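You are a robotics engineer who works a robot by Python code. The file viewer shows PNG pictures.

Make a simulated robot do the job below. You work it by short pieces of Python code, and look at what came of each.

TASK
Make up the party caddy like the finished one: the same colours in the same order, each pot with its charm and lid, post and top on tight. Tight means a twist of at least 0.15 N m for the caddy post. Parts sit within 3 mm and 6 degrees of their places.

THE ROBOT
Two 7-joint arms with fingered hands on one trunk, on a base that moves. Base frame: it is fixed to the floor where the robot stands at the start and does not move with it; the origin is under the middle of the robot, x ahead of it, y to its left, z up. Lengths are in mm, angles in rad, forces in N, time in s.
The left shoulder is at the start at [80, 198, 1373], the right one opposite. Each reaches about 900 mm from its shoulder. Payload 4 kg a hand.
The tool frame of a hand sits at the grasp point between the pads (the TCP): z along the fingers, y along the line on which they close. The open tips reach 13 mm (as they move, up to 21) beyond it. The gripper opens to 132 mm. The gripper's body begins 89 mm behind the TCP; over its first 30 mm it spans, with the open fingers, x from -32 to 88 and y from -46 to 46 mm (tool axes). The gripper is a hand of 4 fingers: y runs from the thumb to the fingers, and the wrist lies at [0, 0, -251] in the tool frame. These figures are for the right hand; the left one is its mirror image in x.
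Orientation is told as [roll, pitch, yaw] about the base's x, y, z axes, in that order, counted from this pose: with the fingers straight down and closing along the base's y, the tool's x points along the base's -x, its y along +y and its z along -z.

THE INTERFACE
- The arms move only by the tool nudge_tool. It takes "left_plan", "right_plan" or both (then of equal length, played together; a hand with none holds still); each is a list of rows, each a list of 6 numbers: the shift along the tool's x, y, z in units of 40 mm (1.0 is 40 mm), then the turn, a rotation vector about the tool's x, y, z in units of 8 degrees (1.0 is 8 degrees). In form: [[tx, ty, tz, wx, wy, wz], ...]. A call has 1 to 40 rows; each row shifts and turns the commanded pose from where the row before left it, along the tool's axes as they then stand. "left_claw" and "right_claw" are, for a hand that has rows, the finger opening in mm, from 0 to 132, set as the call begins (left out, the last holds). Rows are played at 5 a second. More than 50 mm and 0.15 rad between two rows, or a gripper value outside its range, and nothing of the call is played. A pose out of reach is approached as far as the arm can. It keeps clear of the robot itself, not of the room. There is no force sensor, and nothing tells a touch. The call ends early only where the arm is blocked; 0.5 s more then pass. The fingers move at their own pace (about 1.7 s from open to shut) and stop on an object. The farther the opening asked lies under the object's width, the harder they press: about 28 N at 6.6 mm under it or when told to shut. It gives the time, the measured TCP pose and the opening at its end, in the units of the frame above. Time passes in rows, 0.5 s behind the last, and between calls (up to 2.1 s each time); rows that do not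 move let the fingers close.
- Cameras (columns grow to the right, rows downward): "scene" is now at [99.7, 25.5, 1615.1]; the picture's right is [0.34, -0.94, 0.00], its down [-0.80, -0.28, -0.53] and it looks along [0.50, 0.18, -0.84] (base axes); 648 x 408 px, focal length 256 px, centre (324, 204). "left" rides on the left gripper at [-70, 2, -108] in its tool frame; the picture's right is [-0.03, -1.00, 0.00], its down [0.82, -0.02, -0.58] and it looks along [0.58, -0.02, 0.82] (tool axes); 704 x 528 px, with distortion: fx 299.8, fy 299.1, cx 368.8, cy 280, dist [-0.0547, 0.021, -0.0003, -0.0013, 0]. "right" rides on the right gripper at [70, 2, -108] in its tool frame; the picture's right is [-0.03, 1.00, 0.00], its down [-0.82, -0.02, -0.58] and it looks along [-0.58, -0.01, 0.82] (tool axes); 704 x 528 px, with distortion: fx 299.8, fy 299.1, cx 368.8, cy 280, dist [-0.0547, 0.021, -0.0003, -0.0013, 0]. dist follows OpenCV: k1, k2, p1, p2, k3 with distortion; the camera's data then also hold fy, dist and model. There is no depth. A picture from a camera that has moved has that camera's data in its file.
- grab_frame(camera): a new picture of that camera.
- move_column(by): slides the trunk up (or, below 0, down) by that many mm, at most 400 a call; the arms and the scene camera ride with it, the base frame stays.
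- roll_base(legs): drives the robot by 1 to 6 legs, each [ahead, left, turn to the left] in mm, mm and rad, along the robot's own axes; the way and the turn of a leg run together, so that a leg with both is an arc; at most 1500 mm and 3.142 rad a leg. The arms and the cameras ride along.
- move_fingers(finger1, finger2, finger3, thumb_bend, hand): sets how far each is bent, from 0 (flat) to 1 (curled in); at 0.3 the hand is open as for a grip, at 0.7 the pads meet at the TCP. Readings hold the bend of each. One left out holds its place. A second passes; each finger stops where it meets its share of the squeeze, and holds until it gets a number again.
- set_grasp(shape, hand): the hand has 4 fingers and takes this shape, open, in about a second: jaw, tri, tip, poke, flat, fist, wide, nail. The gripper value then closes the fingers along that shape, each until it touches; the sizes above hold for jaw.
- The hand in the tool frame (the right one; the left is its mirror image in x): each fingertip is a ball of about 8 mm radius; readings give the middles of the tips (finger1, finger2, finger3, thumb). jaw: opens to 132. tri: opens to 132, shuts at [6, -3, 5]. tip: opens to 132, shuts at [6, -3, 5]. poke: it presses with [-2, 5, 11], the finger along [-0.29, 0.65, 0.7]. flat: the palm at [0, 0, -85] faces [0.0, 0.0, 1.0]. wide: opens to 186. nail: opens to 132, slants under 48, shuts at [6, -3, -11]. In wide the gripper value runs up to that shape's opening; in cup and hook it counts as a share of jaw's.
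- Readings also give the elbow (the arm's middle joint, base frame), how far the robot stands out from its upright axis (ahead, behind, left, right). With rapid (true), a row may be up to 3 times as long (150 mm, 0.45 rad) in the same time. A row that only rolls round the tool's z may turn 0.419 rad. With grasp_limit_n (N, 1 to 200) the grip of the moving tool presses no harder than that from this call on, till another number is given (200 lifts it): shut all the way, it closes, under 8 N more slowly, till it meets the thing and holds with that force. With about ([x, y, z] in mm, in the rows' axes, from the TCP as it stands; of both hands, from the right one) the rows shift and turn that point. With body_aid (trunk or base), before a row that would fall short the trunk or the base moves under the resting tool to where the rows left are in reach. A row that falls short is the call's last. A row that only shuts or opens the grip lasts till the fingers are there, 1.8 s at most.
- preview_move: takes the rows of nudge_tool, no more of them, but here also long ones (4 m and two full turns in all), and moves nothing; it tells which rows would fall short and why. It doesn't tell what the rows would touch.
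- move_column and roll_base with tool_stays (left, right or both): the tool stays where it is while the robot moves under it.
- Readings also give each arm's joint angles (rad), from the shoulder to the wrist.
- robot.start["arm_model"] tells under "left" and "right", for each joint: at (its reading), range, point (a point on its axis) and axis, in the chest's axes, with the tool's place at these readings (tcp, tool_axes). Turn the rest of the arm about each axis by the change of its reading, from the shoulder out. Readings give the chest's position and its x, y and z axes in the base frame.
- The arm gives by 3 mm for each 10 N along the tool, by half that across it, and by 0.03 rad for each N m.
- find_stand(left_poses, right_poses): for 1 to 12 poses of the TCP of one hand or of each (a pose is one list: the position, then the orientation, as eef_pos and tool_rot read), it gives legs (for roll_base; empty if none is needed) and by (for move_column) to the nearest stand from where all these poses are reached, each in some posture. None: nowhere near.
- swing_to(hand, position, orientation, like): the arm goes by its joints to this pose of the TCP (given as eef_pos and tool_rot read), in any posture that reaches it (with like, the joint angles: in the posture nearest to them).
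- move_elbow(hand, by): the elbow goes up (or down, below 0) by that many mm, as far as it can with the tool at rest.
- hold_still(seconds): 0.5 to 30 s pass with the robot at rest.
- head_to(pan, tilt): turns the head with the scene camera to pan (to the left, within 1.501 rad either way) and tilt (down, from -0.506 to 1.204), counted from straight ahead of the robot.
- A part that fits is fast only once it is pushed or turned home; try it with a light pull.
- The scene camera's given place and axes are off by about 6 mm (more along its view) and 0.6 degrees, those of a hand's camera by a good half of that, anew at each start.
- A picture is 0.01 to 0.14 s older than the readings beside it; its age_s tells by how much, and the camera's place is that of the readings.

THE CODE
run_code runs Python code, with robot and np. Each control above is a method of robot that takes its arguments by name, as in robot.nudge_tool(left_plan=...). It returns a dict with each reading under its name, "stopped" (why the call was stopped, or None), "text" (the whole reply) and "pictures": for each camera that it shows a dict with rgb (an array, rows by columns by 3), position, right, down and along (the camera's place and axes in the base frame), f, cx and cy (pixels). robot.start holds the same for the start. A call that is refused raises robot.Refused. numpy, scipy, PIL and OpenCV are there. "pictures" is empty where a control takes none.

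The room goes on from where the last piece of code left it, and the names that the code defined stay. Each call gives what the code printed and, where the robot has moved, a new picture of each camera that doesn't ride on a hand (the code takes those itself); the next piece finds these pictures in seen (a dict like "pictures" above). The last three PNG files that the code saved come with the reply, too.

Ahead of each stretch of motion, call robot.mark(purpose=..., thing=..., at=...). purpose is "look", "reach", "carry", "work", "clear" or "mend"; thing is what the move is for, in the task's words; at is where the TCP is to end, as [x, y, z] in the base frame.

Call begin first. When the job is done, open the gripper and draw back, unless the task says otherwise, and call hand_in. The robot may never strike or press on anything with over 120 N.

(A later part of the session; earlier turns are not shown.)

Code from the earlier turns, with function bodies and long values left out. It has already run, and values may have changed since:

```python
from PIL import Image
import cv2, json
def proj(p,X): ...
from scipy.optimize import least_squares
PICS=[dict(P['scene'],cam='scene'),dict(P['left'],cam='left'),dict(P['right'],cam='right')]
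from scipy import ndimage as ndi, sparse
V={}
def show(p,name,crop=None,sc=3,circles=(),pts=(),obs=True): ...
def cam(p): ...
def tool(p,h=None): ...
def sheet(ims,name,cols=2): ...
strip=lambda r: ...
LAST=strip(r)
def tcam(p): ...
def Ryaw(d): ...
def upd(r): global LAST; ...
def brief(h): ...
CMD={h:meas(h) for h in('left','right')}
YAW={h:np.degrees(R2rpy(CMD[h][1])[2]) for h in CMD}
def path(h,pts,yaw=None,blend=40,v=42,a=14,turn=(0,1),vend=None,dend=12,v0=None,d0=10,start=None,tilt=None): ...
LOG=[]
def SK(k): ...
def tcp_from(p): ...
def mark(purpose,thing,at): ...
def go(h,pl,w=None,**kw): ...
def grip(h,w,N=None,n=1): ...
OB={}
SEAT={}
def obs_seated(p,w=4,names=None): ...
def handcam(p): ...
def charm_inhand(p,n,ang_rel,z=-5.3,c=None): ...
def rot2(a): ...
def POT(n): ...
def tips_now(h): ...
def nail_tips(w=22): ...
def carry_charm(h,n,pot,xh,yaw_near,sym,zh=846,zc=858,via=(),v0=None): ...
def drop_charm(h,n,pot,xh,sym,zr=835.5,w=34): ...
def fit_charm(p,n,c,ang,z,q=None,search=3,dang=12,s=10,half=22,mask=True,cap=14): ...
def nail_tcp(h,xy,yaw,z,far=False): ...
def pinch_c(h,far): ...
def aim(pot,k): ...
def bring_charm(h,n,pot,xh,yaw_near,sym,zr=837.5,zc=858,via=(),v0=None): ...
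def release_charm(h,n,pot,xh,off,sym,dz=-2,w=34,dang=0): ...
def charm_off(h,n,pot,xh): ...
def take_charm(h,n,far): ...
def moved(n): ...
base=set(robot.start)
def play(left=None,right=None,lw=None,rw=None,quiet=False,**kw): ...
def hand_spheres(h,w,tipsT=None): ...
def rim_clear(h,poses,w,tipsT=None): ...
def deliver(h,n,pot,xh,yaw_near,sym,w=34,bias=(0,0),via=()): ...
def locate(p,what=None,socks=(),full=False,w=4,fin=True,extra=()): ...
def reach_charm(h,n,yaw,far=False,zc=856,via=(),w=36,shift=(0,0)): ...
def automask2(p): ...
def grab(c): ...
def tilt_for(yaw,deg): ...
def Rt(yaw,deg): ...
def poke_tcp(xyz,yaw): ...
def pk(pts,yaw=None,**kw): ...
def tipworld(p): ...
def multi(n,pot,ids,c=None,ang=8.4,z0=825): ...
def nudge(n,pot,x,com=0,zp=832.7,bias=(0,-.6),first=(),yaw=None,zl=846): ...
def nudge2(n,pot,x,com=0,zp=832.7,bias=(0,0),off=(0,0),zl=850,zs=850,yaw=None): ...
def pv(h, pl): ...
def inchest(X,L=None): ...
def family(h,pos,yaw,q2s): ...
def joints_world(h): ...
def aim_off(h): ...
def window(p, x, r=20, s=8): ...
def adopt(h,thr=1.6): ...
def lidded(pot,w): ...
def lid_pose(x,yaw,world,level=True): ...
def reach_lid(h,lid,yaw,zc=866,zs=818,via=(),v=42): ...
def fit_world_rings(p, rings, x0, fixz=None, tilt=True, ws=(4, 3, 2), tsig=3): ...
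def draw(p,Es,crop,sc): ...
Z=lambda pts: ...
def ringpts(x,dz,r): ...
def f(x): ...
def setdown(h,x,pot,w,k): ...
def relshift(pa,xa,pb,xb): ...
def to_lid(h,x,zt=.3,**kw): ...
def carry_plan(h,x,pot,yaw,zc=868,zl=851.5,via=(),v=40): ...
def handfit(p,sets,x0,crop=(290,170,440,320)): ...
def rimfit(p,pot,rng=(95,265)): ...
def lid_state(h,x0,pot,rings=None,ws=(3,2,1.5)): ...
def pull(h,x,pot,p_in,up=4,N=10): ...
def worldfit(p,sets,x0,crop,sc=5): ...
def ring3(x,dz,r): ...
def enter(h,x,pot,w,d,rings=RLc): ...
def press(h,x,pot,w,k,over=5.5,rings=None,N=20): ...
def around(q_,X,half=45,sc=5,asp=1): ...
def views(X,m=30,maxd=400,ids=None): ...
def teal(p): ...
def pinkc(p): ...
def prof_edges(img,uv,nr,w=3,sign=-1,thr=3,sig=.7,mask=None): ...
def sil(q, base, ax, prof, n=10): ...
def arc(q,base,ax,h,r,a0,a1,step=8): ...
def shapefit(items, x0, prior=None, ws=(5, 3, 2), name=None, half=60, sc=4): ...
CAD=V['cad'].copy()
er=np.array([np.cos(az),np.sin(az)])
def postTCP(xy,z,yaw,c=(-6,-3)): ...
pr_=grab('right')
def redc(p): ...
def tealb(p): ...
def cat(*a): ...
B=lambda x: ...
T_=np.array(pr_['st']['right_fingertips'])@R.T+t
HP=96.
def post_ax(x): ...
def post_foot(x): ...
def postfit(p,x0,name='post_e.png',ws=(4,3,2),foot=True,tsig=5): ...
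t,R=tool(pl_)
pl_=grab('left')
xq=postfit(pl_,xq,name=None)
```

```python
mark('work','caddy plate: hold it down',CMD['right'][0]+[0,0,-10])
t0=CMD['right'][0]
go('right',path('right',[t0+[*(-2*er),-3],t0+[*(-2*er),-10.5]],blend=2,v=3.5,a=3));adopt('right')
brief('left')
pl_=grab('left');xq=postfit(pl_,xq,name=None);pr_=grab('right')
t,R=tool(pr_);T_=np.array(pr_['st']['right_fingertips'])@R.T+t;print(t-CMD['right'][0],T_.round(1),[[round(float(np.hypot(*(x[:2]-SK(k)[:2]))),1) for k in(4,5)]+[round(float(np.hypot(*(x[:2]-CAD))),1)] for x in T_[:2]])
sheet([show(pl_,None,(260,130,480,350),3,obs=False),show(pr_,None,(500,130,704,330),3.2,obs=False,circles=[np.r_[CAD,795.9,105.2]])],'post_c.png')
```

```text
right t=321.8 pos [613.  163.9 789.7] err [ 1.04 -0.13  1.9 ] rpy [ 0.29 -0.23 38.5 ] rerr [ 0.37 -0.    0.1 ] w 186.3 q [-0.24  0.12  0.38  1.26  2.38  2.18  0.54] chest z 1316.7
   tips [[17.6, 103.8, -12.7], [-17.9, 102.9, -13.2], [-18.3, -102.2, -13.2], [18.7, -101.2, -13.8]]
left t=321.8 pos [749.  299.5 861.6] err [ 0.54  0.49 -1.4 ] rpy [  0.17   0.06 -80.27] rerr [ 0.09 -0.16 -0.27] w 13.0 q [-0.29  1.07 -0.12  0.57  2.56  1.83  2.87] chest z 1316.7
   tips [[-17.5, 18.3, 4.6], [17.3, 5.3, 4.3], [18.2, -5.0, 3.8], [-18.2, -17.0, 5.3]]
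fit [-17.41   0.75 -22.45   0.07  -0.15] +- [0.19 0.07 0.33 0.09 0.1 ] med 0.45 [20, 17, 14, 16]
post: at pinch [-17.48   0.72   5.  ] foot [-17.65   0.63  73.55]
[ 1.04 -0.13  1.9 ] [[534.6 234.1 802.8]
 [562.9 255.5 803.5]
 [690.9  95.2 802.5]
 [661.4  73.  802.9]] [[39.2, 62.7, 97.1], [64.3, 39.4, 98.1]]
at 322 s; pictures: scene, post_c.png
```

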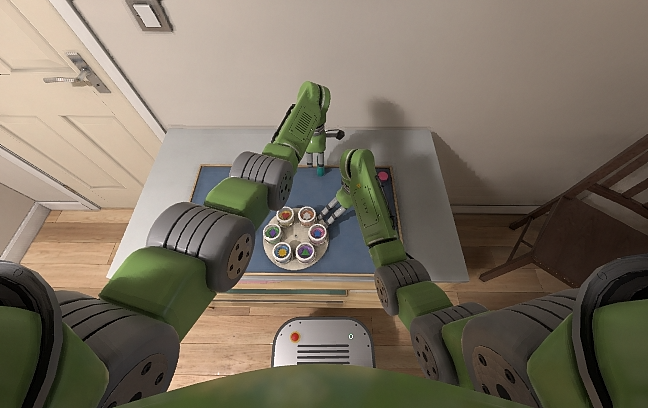

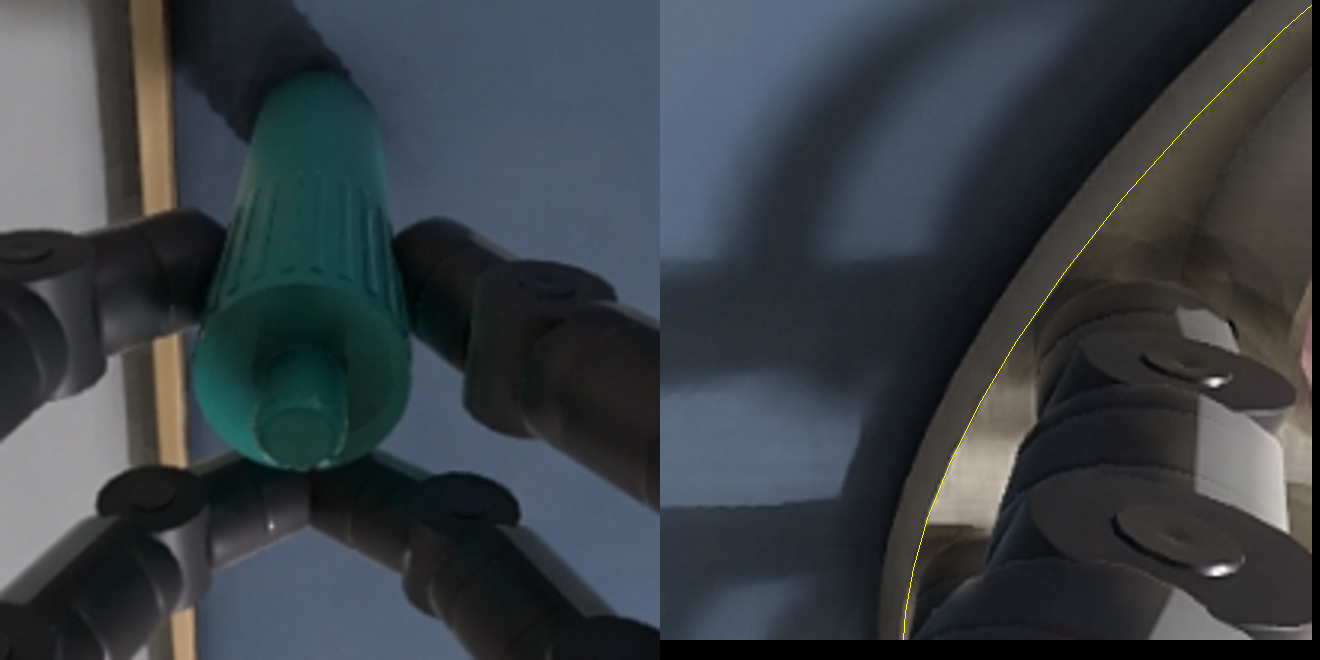

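```python
obs_=[]
for i,(a,b) in((21,(237,228)),(100,(145,193)),(106,(198,255)),(158,(190,265)),(133,(167,248))):
    u,v=proj(cam(PICS[i]),np.array([[*V['cad'],802.]]))[0];obs_.append((cam(PICS[i]),np.array([int(u)-22+a/9-.5,int(v)-22+b/9-.5])))
s=least_squares(lambda X:np.concatenate([proj(q,X[None])[0]-m for q,m in obs_]),np.r_[V['cad'],806.]);STUD=s.x;print(STUD,s.fun.round(1),V['cad'])
def post_tcp(x,foot,yaw): return np.array(foot,float)-Ryaw(yaw)@post_foot(x)
def screw_plan(x,c,y0,y1,z0,z1,step=8.2,ramp=True):
    # turn about the post's axis; c = (x,y) of the axis, z = TCP height
    n=int(np.ceil(abs(y1-y0)/step));out=[]
    for u in np.arange(1,n+1)/n:
        y=y0+(y1-y0)*u;out.append((np.r_[np.array(c)-(Ryaw(y)@np.r_[x[:2],0])[:2],z0+(z1-z0)*u],Ryaw(y),y))
    return out
for y0 in(-60,-66):
    tg=post_tcp(xq,[*STUD[:2],STUD[2]+9],y0)
    pl=path('left',[[*CMD['left'][0][:2],926],[*tg[:2],926],tg],y0,blend=[(35,45),(35,25)],turn=(60,-40),v=34,a=9,v0=10,d0=12,vend=8,dend=12)
    print(y0,len(pl),pv('left',pl),[round(float(min(np.hypot(np.hypot(*(f[:2]-POT(n)))-39.5,0) if f[2]<840 else np.hypot(max(np.hypot(*(f[:2]-POT(n)))-39.5,0),f[2]-839.5) for n in SEAT)),0) for f in[p_+R_@post_foot(xq) for p_,R_,_ in pl]])
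    for dy in(300,320,335):
        sp=screw_plan(post_foot(xq),STUD[:2],y0,y0-dy,872,869,step=16);print('  ',dy,pv('left',pl[1::2]+[pl[-1]]+sp))
```

```text
[488.61 319.51 808.07] [-0.1 -0.6  0.7  0.1 -0.   0.4 -1.6  0.1  0.5 -0.4] [488.66 319.59]
-60 15 ok [158.0, 158.0, 158.0, 144.0, 113.0, 81.0, 50.0, 21.0, 13.0, 13.0, 14.0, 26.0, 30.0, 30.0, 30.0]
   300 ok
   320 ok
   335 ok
-66 15 ok [158.0, 158.0, 158.0, 144.0, 114.0, 81.0, 50.0, 21.0, 13.0, 13.0, 14.0, 26.0, 30.0, 30.0, 30.0]
   300 ok
   320 ok
   335 ok
at 322 s; pictures: scene
```

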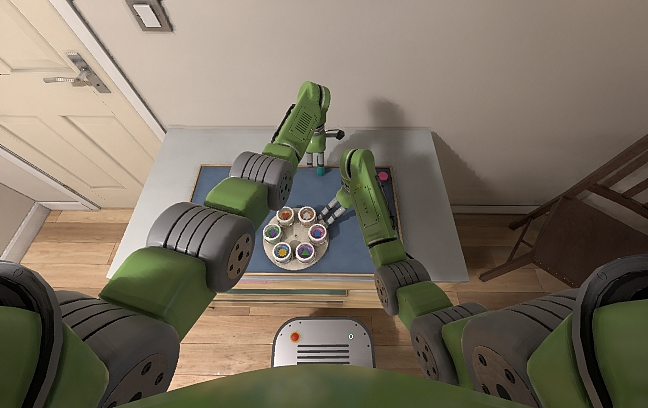

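```python
OB.pop('post',None);y0=-62
tg=post_tcp(xq,[*STUD[:2],STUD[2]+7],y0)
pl=path('left',[[*CMD['left'][0][:2],926],[*tg[:2],926],tg],y0,blend=[(35,45),(35,25)],turn=(60,-40),v=34,a=9,v0=10,d0=12,vend=7,dend=12)
mark('carry','post',tg)
go('left',pl);adopt('left')
p=grab('left');xq=postfit(p,xq,name=None);locate(p,extra=obs_seated(p))
t,R=tcp_from(p);print('foot',t+R@post_foot(xq),'stud',STUD,'tilt',np.degrees((R@post_ax(xq))[:2]),'seen-cmd',t-CMD['left'][0]);brief('right')
sheet([show(p,None,(0,0,704,528),1),show(p,None,(310,125,420,290),5,obs=False,circles=[np.r_[STUD,4],np.r_[STUD[:2],795.9,4]])],'post_c.png')
```

```text
left t=325.6 pos [478.5 334.  889.5] err [-1.27 -0.8   0.88] rpy [  0.06  -0.11 -62.11] rerr [-0.07 -0.1  -0.11] w 12.9 q [-0.29 -0.38  0.89  1.54  1.92  2.79  2.53] chest z 1319.8
   tips [[-17.5, 18.3, 4.6], [17.3, 5.3, 4.3], [18.2, -5.0, 3.8], [-17.4, -16.4, 4.7]]
fit [-16.83   0.98 -21.87   0.5    0.06] +- [0.18 0.07 0.36 0.08 0.09] med 0.26 [20, 21, 20, 8]
post: at pinch [-16.81   0.75   5.  ] foot [-16.73   0.15  74.13]
pic 189 corr [ 0.04  0.35 -1.02  2.64  3.53 -2.49] +- [0.19 0.2  0.11] n 314 med|r| 0.24
foot [487.69 319.45 816.37] stud [488.61 319.51 808.07] tilt [0.42 0.4 ] seen-cmd [-0.14 -0.36  1.82]
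right t=325.6 pos [612.  164.6 788.7] err [0.04 0.57 0.9 ] rpy [ 0.46 -0.23 38.62] rerr [0.5  0.11 0.22] w 186.2 q [-0.24  0.16  0.3   1.3   2.38  2.19  0.53] chest z 1319.8
   tips [[17.6, 103.8, -12.7], [-18.4, 101.6, -13.2], [-18.3, -102.2, -13.2], [18.7, -101.2, -13.8]]
at 326 s; pictures: scene, post_c.png
```

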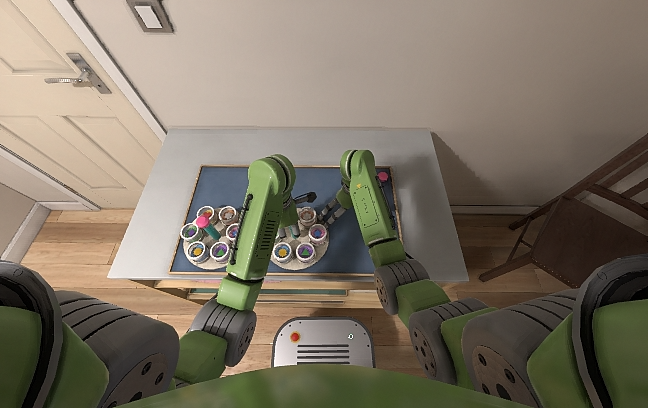

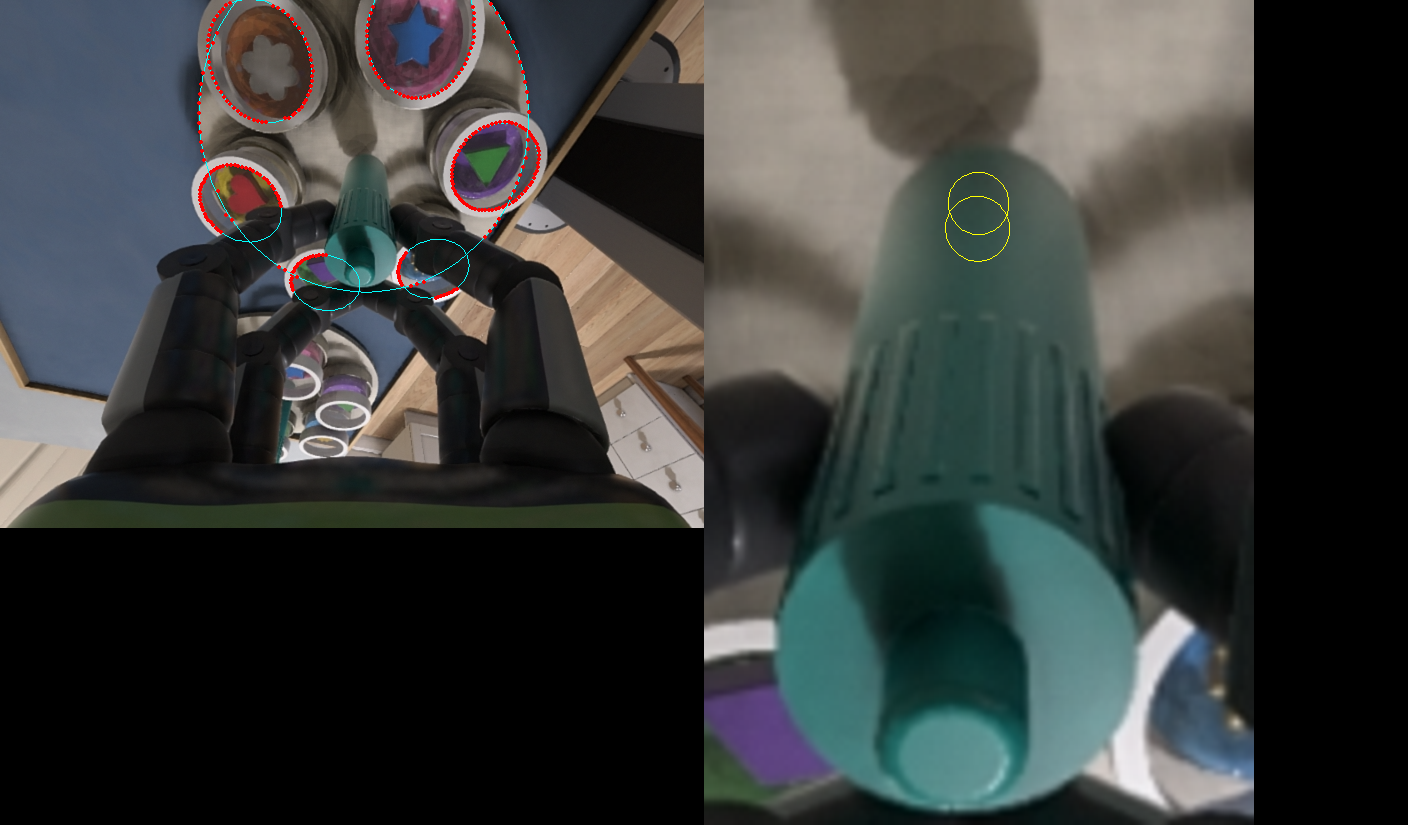

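```python
def postfit(p,x0,name=None,ws=(4,3,2),foot=True,tsig=5):
    q=tcam(p);R_=redc(p);G=p['rgb'].astype(np.float32).mean(2)
    F=lambda x:(q,post_foot(x),post_ax(x))
    items=[(p,G,0,1.5,lambda x:arc(*F(x),HP,12,95,265,6)),
           (p,G,0,.8,lambda x:arc(*F(x),HP,12,-80,80,7)),
           (p,R_,1,1.,lambda x:sil(*F(x),[(3,12,35,12)],8))]
    if foot: items.append((p,tealb(p),-1,.6,lambda x:arc(*F(x),0,12,-60,60,8)))
    mk=p.pop('mask',None)
    try: x=shapefit(items,x0,prior=lambda x:x[3:]/tsig,ws=ws,name=name)
    finally: p['mask']=mk
    return x
def post_state(x,name=None):
    p=grab('left');x=postfit(p,x,name=name);locate(p,extra=obs_seated(p));t,R=tcp_from(p);f=t+R@post_foot(x)
    print('POST foot',f,'off',f[:2]-STUD[:2],'top',t+R@x[:3],'tilt',np.degrees((R@post_ax(x))[:2]),'seen-cmd',t-CMD['left'][0],'yaw %.1f'%YAW['left']);return p,x,f
x2=postfit(p,xq,name='post_e.png');f2=t+R@post_foot(x2);print(f2)
f=.5*(f2+t+R@post_foot(xq));d=STUD[:2]-f[:2];print(d);assert np.hypot(*d)<2
t0=CMD['left'][0]
go('left',path('left',[t0+[*d,-2.5],t0+[*d,803.5-f[2]]],blend=1.5,v=3,a=2.5));adopt('left')
p,xq,f=post_state(x2,'post_f.png')
```

```text
fit [-17.7    1.07 -23.85   0.52   0.4 ] +- [0.11 0.04 0.18 0.06 0.08] med 0.13 [29, 21, 16, 16]
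[487.87 319.23 818.36]
[0.83 0.17]
left t=327.1 pos [480.4 333.8 875.6] err [-0.2  -1.17  0.85] rpy [ -0.06  -0.11 -62.11] rerr [-0.13 -0.   -0.11] w 12.9 q [-0.29 -0.34  0.79  1.58  1.97  2.73  2.59] chest z 1319.7
   tips [[-17.5, 18.3, 4.6], [17.3, 5.3, 4.3], [18.2, -5.0, 3.8], [-17.4, -16.4, 4.7]]
fit [-17.76   1.03 -23.97   0.47   0.25] +- [0.12 0.05 0.19 0.08 0.07] med 0.14 [29, 21, 13, 16]
pic 190 corr [-0.6   0.81 -0.39  2.19  2.89 -2.54] +- [0.17 0.17 0.09] n 315 med|r| 0.25
POST foot [489.31 318.84 804.91] off [ 0.71 -0.67] top [490.16 319.26 900.91] tilt [0.5  0.25] seen-cmd [ 0.33 -0.62  2.12] yaw -62.0
at 327 s; pictures: scene, post_e.png, post_f.png
```

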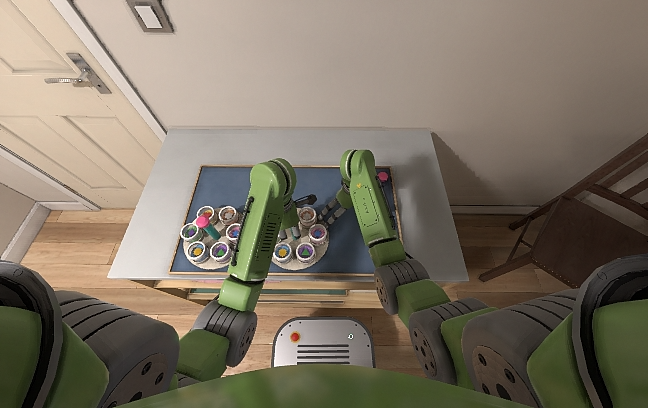

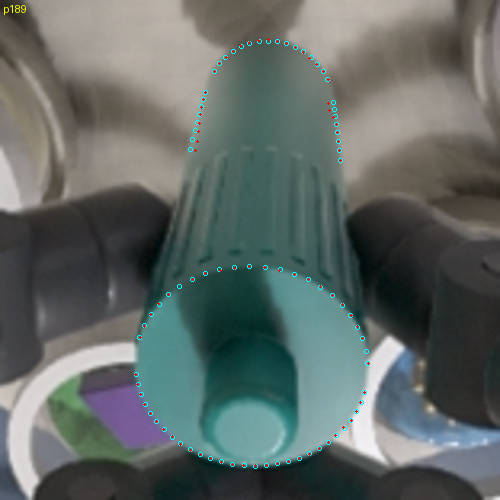

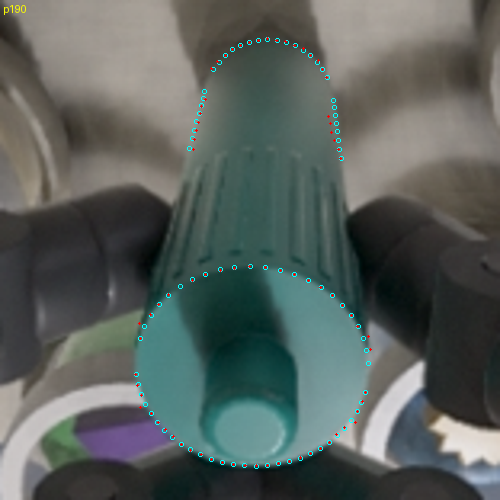

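```python
for i in(184,187):
    q_=PICS[i]
    if q_['cam']=='left':
        x_=postfit(q_,[-18,0.4,-23.5,0,0]);t_,R_=tool(q_);print(i,'foot z on the mat',(t_+R_@post_foot(x_))[2])
mark('carry','post onto the stud',CMD['left'][0]+[0,0,-8])
t0=CMD['left'][0]
play(left=path('left',[t0+[-.4,.4,-7.5]],v=2.5,a=2.5),right=path('right',[CMD['right'][0]+[*(.8*er),-3.5]],v=2,a=2));adopt('left');adopt('right')
p,xq,f=post_state(xq,'post_f.png')
```

```text
fit [-18.51  -0.05 -22.8   -0.23   0.27] +- [0.15 0.06 0.31 0.09 0.09] med 0.34 [23, 20, 9, 16]
184 foot z on the mat 788.3852516836208
fit [-18.14   1.03 -24.17   0.27   0.09] +- [0.13 0.05 0.2  0.1  0.08] med 0.2 [28, 20, 10, 16]
187 foot z on the mat 789.7545143579609
left t=328.2 pos [480.4 334.2 874.1] err [ 0.2  -1.17  6.85] rpy [  0.34  -0.63 -62.22] rerr [-0.4  -0.6  -0.22] w 13.1 q [-0.29 -0.33  0.76  1.59  2.    2.71  2.6 ] chest z 1320.5
   tips [[-17.7, 17.1, 4.3], [17.3, 5.3, 4.3], [18.2, -5.0, 3.8], [-17.9, -15.5, 4.4]]
right t=328.2 pos [612.8 165.1 787.9] err [0.34 1.7  3.6 ] rpy [ 1.2  -0.29 38.73] rerr [1.12 0.53 0.33] w 185.7 q [-0.23  0.17  0.29  1.29  2.4   2.18  0.53] chest z 1320.5
   tips [[17.5, 101.6, -12.7], [-18.7, 102.7, -11.3], [-18.3, -102.2, -13.2], [18.7, -101.2, -13.8]]
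fit [-18.2    0.88 -25.01   0.13   1.15] +- [0.12 0.05 0.19 0.08 0.07] med 0.16 [28, 21, 15, 16]
pic 191 corr [-0.59  0.22 -0.33  1.91  3.67 -0.96] +- [0.17 0.17 0.09] n 313 med|r| 0.25
POST foot [489.36 319.09 804.06] off [ 0.75 -0.41] top [489.63 318.35 900.06] tilt [ 0.16 -0.44] seen-cmd [ 0.34 -1.59  7.58] yaw -62.0
at 328 s; pictures: scene, post_f.png
```

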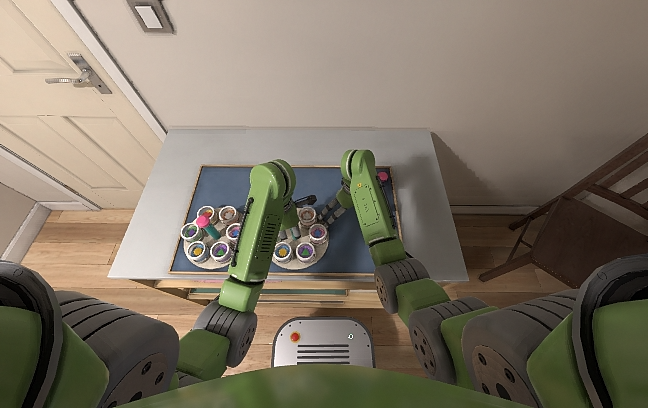

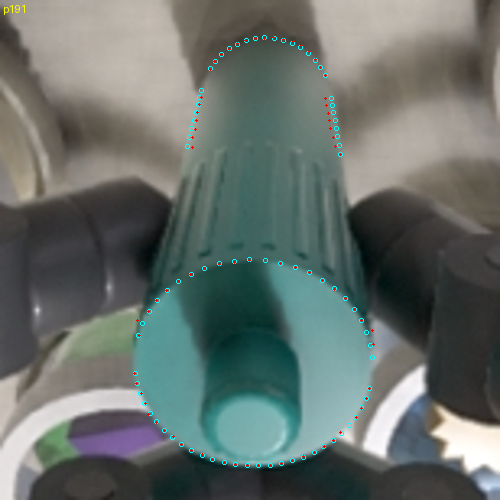

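```python
PX=np.array([-17.6,.7])
cax=CMD['left'][0][:2]+(CMD['left'][1]@np.r_[PX,0])[:2]+[-.5,.6];print(cax,STUD)
def screw(dy,z1,step=8.2,**kw):
    y=YAW['left'];z0=CMD['left'][0][2];pl=screw_plan(PX,cax,y,y-dy,z0,z1,step)
    mark('work','post: screw it on clockwise',pl[-1][0]);go('left',pl,**kw);adopt('left')
z0=CMD['left'][0][2]
pl=screw_plan(PX,cax,-62,-152,z0+3,z0+2.5,8.2)
mark('work','post: screw it on clockwise',pl[-1][0]);go('left',pl);adopt('left')
p,xq,f=post_state(xq*[1,1,1,1,.5],'post_f.png');brief('right')
sheet([Image.open('post_f.png'),show(p,None,(0,0,704,528),1)],'post_c.png')
```

```text
[488.58 320.76] [488.61 319.51 808.07]
left t=330.8 pos [503.6 328.3 873.8] err [-0.19 -1.34  4.05] rpy [   0.34   -0.29 -151.89] rerr [-0.44  0.09  0.11] w 13.0 q [-0.3  -0.37  1.    1.31  2.15  2.52  1.2 ] chest z 1320.3
   tips [[-17.7, 17.1, 4.3], [17.3, 5.3, 4.3], [18.2, -5.0, 3.8], [-18.0, -15.3, 5.3]]
fit [-18.06   0.82 -24.38   0.38   0.95] +- [0.13 0.04 0.2  0.09 0.08] med 0.19 [27, 22, 16, 16]
pic 192 corr [-0.1  -1.24 -1.69  1.74 -2.19 -2.03] +- [0.16 0.16 0.08] n 293 med|r| 0.17
POST foot [488.01 319.61 803.12] off [-0.6  0.1] top [487.23 319.27 899.12] tilt [-0.46 -0.2 ] seen-cmd [-1.11 -1.36  4.84] yaw -152.0
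right t=330.8 pos [612.9 164.9 787.9] err [0.44 1.5  3.6 ] rpy [ 1.15 -0.17 38.62] rerr [1.   0.58 0.22] w 185.6 q [-0.23  0.17  0.29  1.28  2.4   2.18  0.53] chest z 1320.3
   tips [[18.4, 100.8, -11.4], [-18.7, 101.9, -13.1], [-18.3, -102.2, -13.2], [18.7, -101.2, -13.8]]
at 331 s; pictures: scene, post_f.png, post_c.png
```

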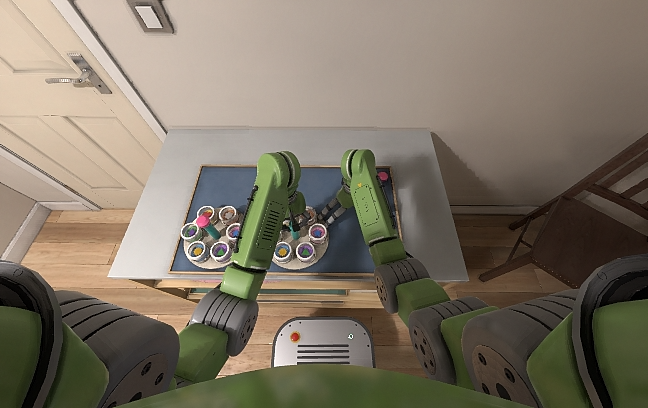

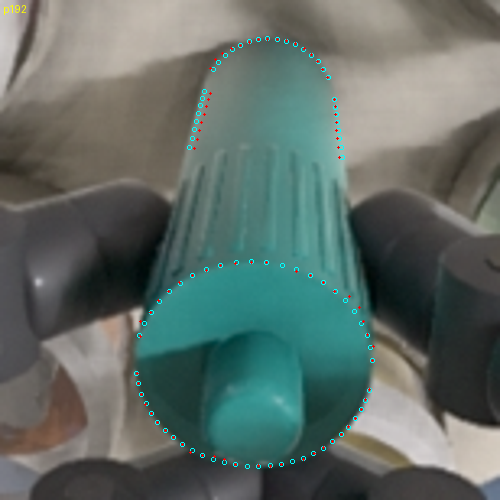

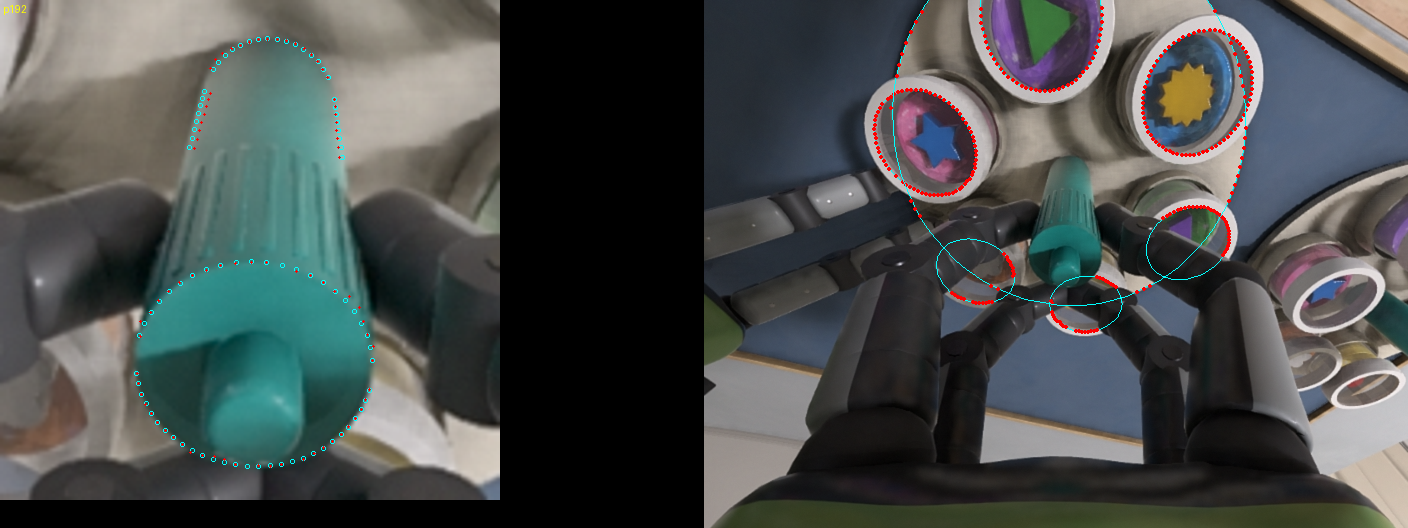

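```python
def ribs(p,x,N=None):
    q=tcam(p);ax=post_ax(x);b=post_foot(x);e1=np.array([-1,0,0.]);e1-=ax*(e1@ax);e1/=np.linalg.norm(e1);e2=np.cross(ax,e1)
    th=np.radians(np.arange(-56,56.1,.5));hs=np.arange(64,88,1.)
    X=b+hs[:,None,None]*ax+12.1*(np.cos(th)[None,:,None]*e1+np.sin(th)[None,:,None]*e2);uv=proj(q,X.reshape(-1,3))
    G=ndi.map_coordinates(p['rgb'].astype(np.float32).mean(2),[uv[:,1],uv[:,0]],order=3).reshape(len(hs),-1);g=G.mean(0);g=(g-ndi.gaussian_filter1d(g,14))*np.hanning(len(g))**.5
    am={n:(g*np.exp(1j*n*th)).sum() for n in range(14,40)};N=N or max(am,key=lambda n:abs(am[n]))
    return N,round(float(np.degrees(np.angle(am[N]))/N),1),G
for i in(189,190,191,192): print(i,ribs(PICS[i],xq)[:2],ribs(PICS[i],xq,24)[1])
screw(228,CMD['left'][0][2]-1.3)
p,xq,f=post_state(xq,'post_f.png');print(ribs(p,xq,24)[:2]);brief('right')
sheet([Image.open('post_f.png'),show(p,None,(0,0,704,528),1)],'post_c.png')
```

```text
189 (26, 2.9) 3.4
190 (26, 2.9) 3.6
191 (26, 2.4) 2.9
192 (20, -6.7) 3.8
left t=337.0 pos [473.9 324.7 872.9] err [ 2.1  -1.42  4.45] rpy [  0.11  -0.23 -19.77] rerr [ 0.03 -0.25  0.23] w 12.9 q [-0.33 -0.73  1.48  1.05  2.34  2.23 -2.55] chest z 1318.3
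   tips [[-17.7, 17.1, 4.3], [17.3, 5.3, 4.3], [18.2, -5.0, 3.8], [-18.0, -15.3, 5.3]]
adopt left [0.   0.   2.48]
fit [-17.96   0.84 -24.72   0.11   0.82] +- [0.12 0.05 0.19 0.07 0.07] med 0.15 [27, 22, 16, 16]
pic 193 corr [-0.47  0.75 -0.3   2.95  0.35 -2.43] +- [0.16 0.16 0.08] n 286 med|r| 0.16
POST foot [489.69 319.74 802.74] off [1.08 0.23] top [490.4  319.45 898.74] tilt [ 0.42 -0.17] seen-cmd [ 1.57 -1.41  2.98] yaw -380.0
(24, 1.1)
right t=337.0 pos [614.  163.8 786.8] err [1.54 0.4  2.5 ] rpy [ 1.32 -0.23 38.27] rerr [ 1.18  0.64 -0.12] w 186.0 q [-0.23  0.17  0.29  1.29  2.4   2.19  0.53] chest z 1318.3
   tips [[18.2, 103.5, -12.3], [-18.0, 103.3, -13.5], [-18.3, -102.2, -13.2], [18.7, -101.2, -13.8]]
at 337 s; pictures: scene, post_f.png, post_c.png
```

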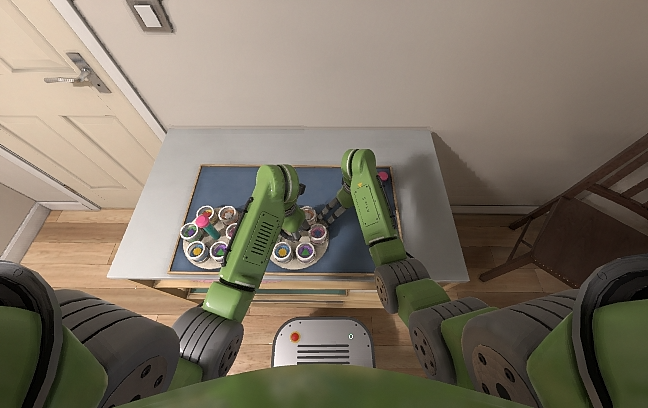

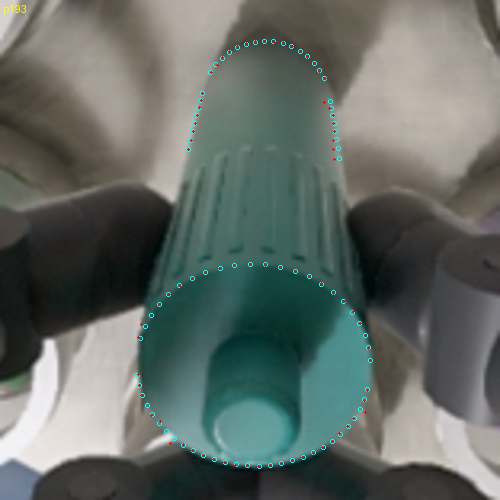

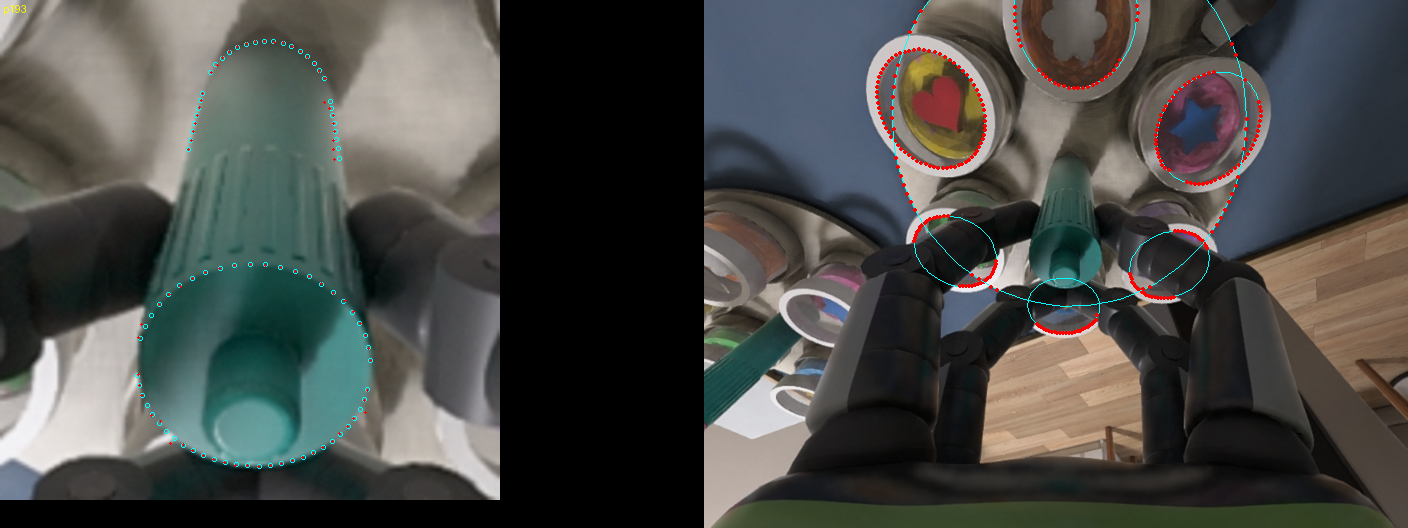

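```python
def roll(dy,w=None,lead=0,dz=0,shift=(0,0),rate=23.5,**kw):
    # turn the left hand about the post's axis by dy degrees of yaw
    t,R=CMD['left'];A=abs(dy);n=int(np.ceil((A-2*(rate/3+2*rate/3))/rate))+4 if A>2*rate else max(2,int(np.ceil(A/8)))
    wts=np.array([1/3,2/3]+[1]*(n-4)+[2/3,1/3]) if A>2*rate else np.ones(n);steps=wts/wts.sum()*(-dy)
    rws=[[0.]*6 for _ in range(lead)];sh=np.r_[shift,dz].astype(float)
    if sh.any(): rws.append([float(v) for v in R.T@sh/40]+[0.]*3)
    rws+=[[0,0,0,0,0,float(s/8)] for s in steps];ab=[float(PX[0]),float(PX[1]),0.]
    rr=robot.preview_move(left_plan=rws,about=ab)
    if 'every row is in reach' not in rr['text']: print(rr['text']);raise RuntimeError('preview')
    args=dict(left_plan=rws,about=ab,**kw)
    if w is not None: args['left_claw']=w
    r=upd(robot.nudge_tool(**args));y=YAW['left']+dy;c=t+sh+R@ab
    CMD['left']=(c-Ryaw(y)@ab,Ryaw(y));YAW['left']=y;LOG.append((dict(LAST),dict(CMD)));brief('left')
    bad={k:v for k,v in strip(r).items() if k not in base and 'allow a turn' not in k}
    if r['stopped'] or bad: print(bad);raise RuntimeError('short')
    adopt('left')
mark('work','post: let go and swing back for the next turn',CMD['left'][0])
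roll(330,w=36,lead=2)
p,xq,f=post_state(xq-[0,0,1.5,0,0],'post_f.png');print(ribs(p,xq,24)[:2],ribs(p,xq)[:2])
sheet([Image.open('post_f.png'),show(p,None,(0,0,704,528),1)],'post_c.png')
```

```text
Traceback (most recent call last):
  File "code176", line 18, in <module>
    roll(330,w=36,lead=2)
    ~~~~^^^^^^^^^^^^^^^^^
  File "code176", line 12, in roll
    r=upd(robot.nudge_tool(**args));y=YAW['left']+dy;c=t+sh+R@ab
          ~~~~~~~~~~~~~~~~^^^^^^^^
Refused: row 4 steps farther than a row can; nothing moved
at 337 s; pictures: scene
```

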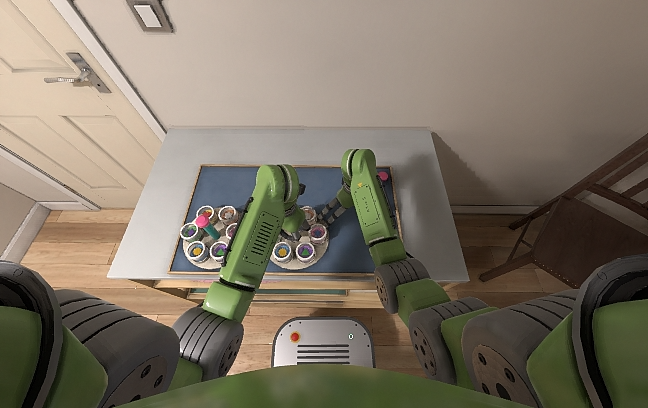

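```python
roll(330,w=36,lead=2,rate=18,rapid=True)
p,xq,f=post_state(xq-[0,0,1.5,0,0],'post_f.png');print(ribs(p,xq,24)[:2],ribs(p,xq)[:2])
sheet([Image.open('post_f.png'),show(p,None,(0,0,704,528),1)],'post_c.png')
```

```text
left t=342.9 pos [475.1 333.5 870. ] err [-1.63 -0.29 -0.92] rpy [  0.    -0.23 -49.68] rerr [-0.18 -0.15  0.32] w 37.2 q [-0.3  -0.28  0.64  1.68  1.94  2.77  2.77] chest z 1323.0
   tips [[-18.1, 26.3, 5.4], [17.7, 26.1, 4.8], [18.7, -26.0, 4.7], [-18.8, -25.3, 5.9]]
fit [-18.16   1.29 -26.27  -0.28  -0.62] +- [0.26 0.09 0.39 0.1  0.13] med 0.55 [18, 9, 15, 16]
pic 194 corr [ 0.21  0.71 -0.06  3.13  1.24 -1.93] +- [0.16 0.16 0.09] n 335 med|r| 0.21
POST foot [489.4  319.4  801.84] off [ 0.8  -0.11] top [488.12 320.33 897.83] tilt [-0.77  0.56] seen-cmd [-1.31 -0.61  0.55] yaw -50.0
(24, 3.7) (19, -5.1)
at 343 s; pictures: scene, post_f.png, post_c.png
```

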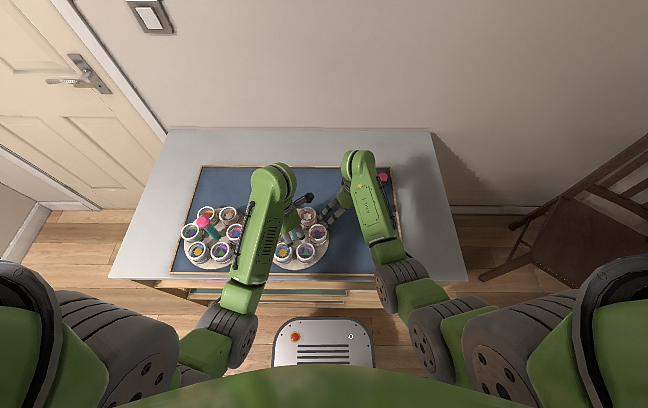

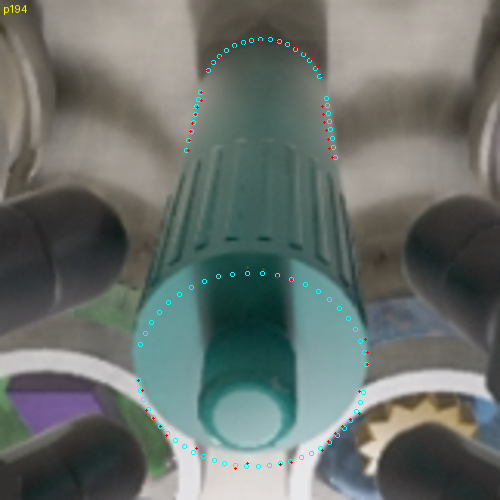

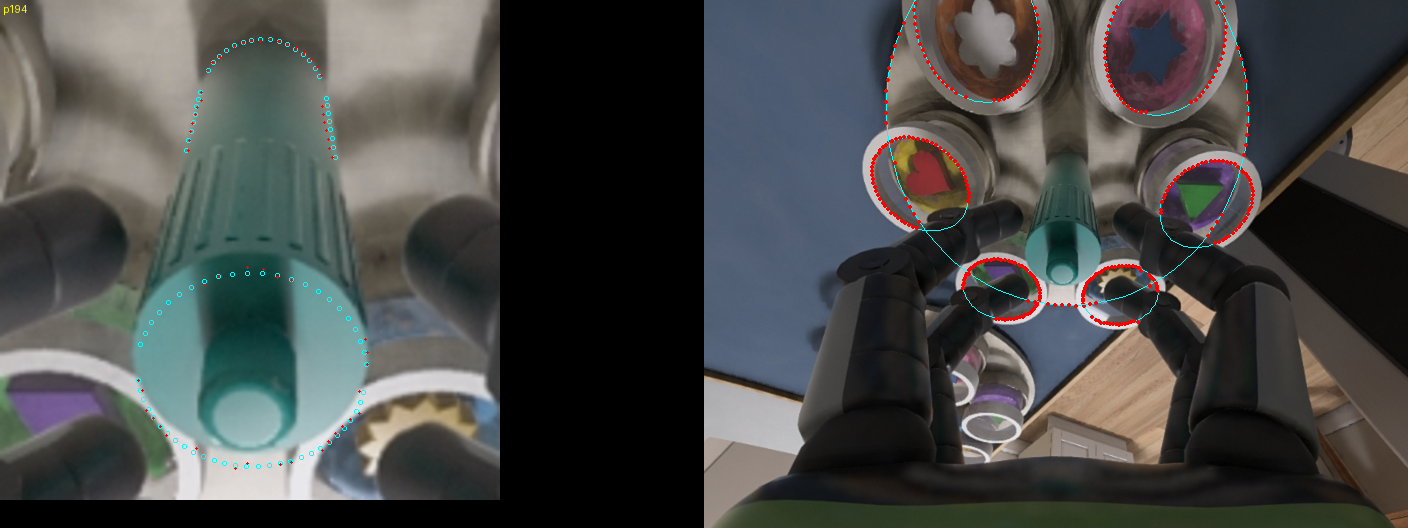

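```python
import io,contextlib
def post_best(p,name='post_f.png'):
    t,R=tcp_from(p);best=None
    for zt in(893,896,899):
        for dx in(-1,0,1):
            x0=np.r_[R.T@(np.r_[STUD[:2],zt]-t)+[dx,0,0],0,0]
            with contextlib.redirect_stdout(io.StringIO()) as s_: x=postfit(p,x0,ws=(3,2,1.5))
            l=s_.getvalue();med=float(l.split('med')[1].split()[0]);n=eval(l.split('med')[1].split(None,1)[1]);sc=med/(n[0]+n[1])**2
            if best is None or sc<best[0]: best=(sc,x)
    x=postfit(p,best[1],ws=(1.5,),name=name);f=t+R@post_foot(x)
    print('POST foot',f,'off',f[:2]-STUD[:2],'top',t+R@x[:3],'tilt',np.degrees((R@post_ax(x))[:2]),'seen-cmd',t-CMD['left'][0],'yaw %.1f'%YAW['left']);return x,f
def post_state(name='post_f.png'):
    p=grab('left');locate(p,extra=obs_seated(p));x,f=post_best(p,name);return p,x,f
xq,f=post_best(p);print(ribs(p,xq,24)[:2],ribs(p,xq)[:2])
Image.fromarray(np.vstack([np.clip((lambda G:(G-G.mean())*4+128)(ribs(PICS[i],x_)[2]),0,255) for i,x_ in((190,[-17.76,1.03,-23.97,.47,.25]),(192,[-18.06,.82,-24.38,.38,.95]),(193,[-17.96,.84,-24.72,.11,.82]),(194,xq)) for x_ in[np.array(x_)]]).astype(np.uint8)).resize((900,480),Image.BICUBIC).save('ribs.png')
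```

```text
fit [-20.59   1.49 -26.86   0.04   0.74] +- [0.11 0.04 0.2  0.07 0.07] med 0.15 [22, 23, 8, 16]
POST foot [489.23 319.06 802.44] off [ 0.62 -0.44] top [489.84 318.61 898.44] tilt [ 0.37 -0.27] seen-cmd [-1.31 -0.61  0.55] yaw -50.0
(24, 2.2) (21, -5.9)
at 343 s; pictures: post_f.png, ribs.png
```

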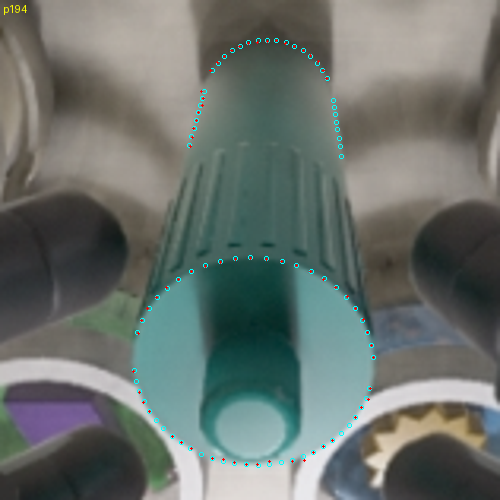

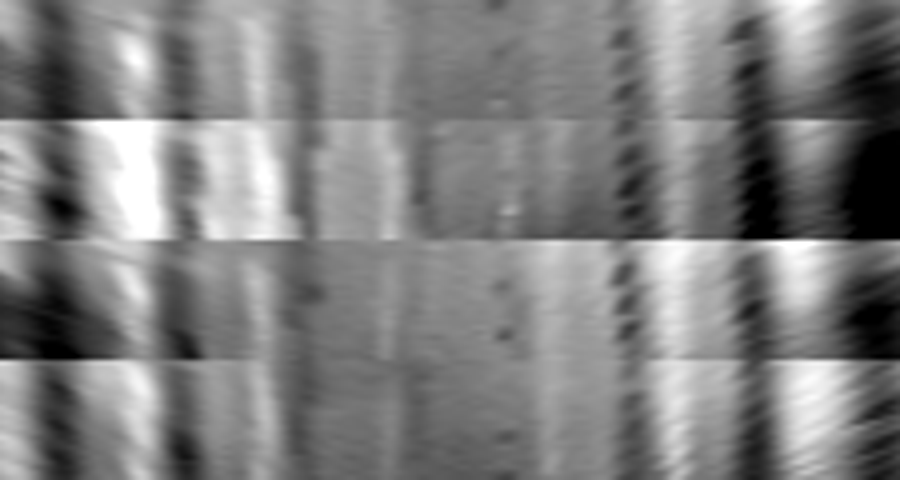

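```python
def regrip(x,w=13,n=3,N=20):
    t,R=CMD['left'];pin=x[:3]-post_ax(x)*(5-x[2]);sh=np.clip(np.array([pin[0]+.8+17.8,pin[1]-.5]),-2.5,2.5)*.8;print('shift',sh)
    pl=[(t+R@np.r_[sh,0],R,YAW['left'])]*n
    go('left',pl,w,grasp_limit_n=N);return -(R@np.r_[sh,0])[:2]
back=regrip(xq)
p=grab('left');print(ribs(p,postfit(p,xq+[1.5,0,0,0,0]),24)[:2])
T_=np.array(LAST['left_fingertips']);assert T_[0,1]-T_[3,1]<37.5,T_
mark('work','post: screw it on clockwise',CMD['left'][0])
roll(-345,dz=-2.5,shift=back,rate=13.5,rapid=True)
p,xq,f=post_state();print(ribs(p,xq,24)[:2]);brief('right')
sheet([Image.open('post_f.png'),show(p,None,(0,0,704,528),1)],'post_c.png')
```

```text
shift [-1.26  0.77]
left t=344.0 pos [478.3 333.1 870.1] err [ 0.17 -0.22 -0.82] rpy [ -0.11  -0.11 -49.9 ] rerr [-0.16  0.01  0.1 ] w 18.7 q [-0.3  -0.27  0.64  1.67  1.94  2.77  2.77] chest z 1323.0
   tips [[-18.1, 18.6, 5.4], [18.1, 13.1, 3.2], [17.9, -12.2, 4.2], [-19.1, -19.0, 5.3]]
fit [-19.01   0.12 -27.07  -0.08   0.78] +- [0.11 0.04 0.2  0.09 0.08] med 0.22 [24, 23, 15, 16]
(24, 2.7)
Traceback (most recent call last):
  File "code179", line 7, in <module>
    T_=np.array(LAST['left_fingertips']);assert T_[0,1]-T_[3,1]<37.5,T_
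                                                ^^^^^^^^^^^^^^^^^^^^
AssertionError: [[-18.1  18.6   5.4]
 [ 18.1  13.1   3.2]
 [ 17.9 -12.2   4.2]
 [-19.1 -19.    5.3]]
at 344 s; pictures: scene
```

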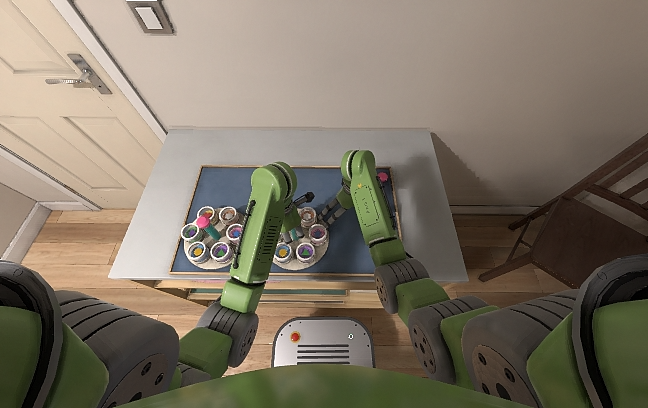

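```python
mark('work','post: screw it on clockwise',CMD['left'][0])
roll(-345,w=0,lead=1,dz=-2.5,shift=back,rate=13.5,rapid=True)
p,xq,f=post_state();print(ribs(p,xq,24)[:2]);brief('right')
sheet([Image.open('post_f.png'),show(p,None,(0,0,704,528),1)],'post_c.png')
```

```text
left t=350.6 pos [474.1 330.2 868.3] err [ 0.34 -0.08 -0.12] rpy [  0.29  -0.06 -35.01] rerr [ 0.2  -0.21 -0.01] w 17.3 q [-0.32 -0.75  1.5   1.    2.37  2.18 -2.79] chest z 1321.8
   tips [[-18.1, 18.6, 5.4], [17.8, 5.8, 0.1], [18.0, -4.1, -0.1], [-18.5, -15.8, 4.9]]
pic 196 corr [-0.88  1.12 -0.33  3.42  5.28 -0.39] +- [0.16 0.16 0.08] n 286 med|r| 0.21
fit [-19.6    1.03 -27.87  -0.02   0.83] +- [0.11 0.04 0.17 0.06 0.07] med 0.14 [27, 23, 12, 16]
POST foot [489.63 319.42 801.57] off [ 1.02 -0.08] top [490.24 318.82 897.57] tilt [ 0.37 -0.36] seen-cmd [-0.04 -1.17  1.17] yaw -395.0
(24, 3.5)
right t=350.6 pos [612.8 164.1 787.4] err [0.34 0.7  3.1 ] rpy [ 1.2  -0.17 38.33] rerr [ 1.05  0.61 -0.07] w 186.0 q [-0.23  0.2   0.22  1.33  2.4   2.19  0.53] chest z 1321.8
   tips [[17.6, 102.0, -12.5], [-17.7, 102.3, -12.5], [-18.3, -102.2, -13.2], [18.7, -101.2, -13.8]]
at 351 s; pictures: scene, post_f.png, post_c.png
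```

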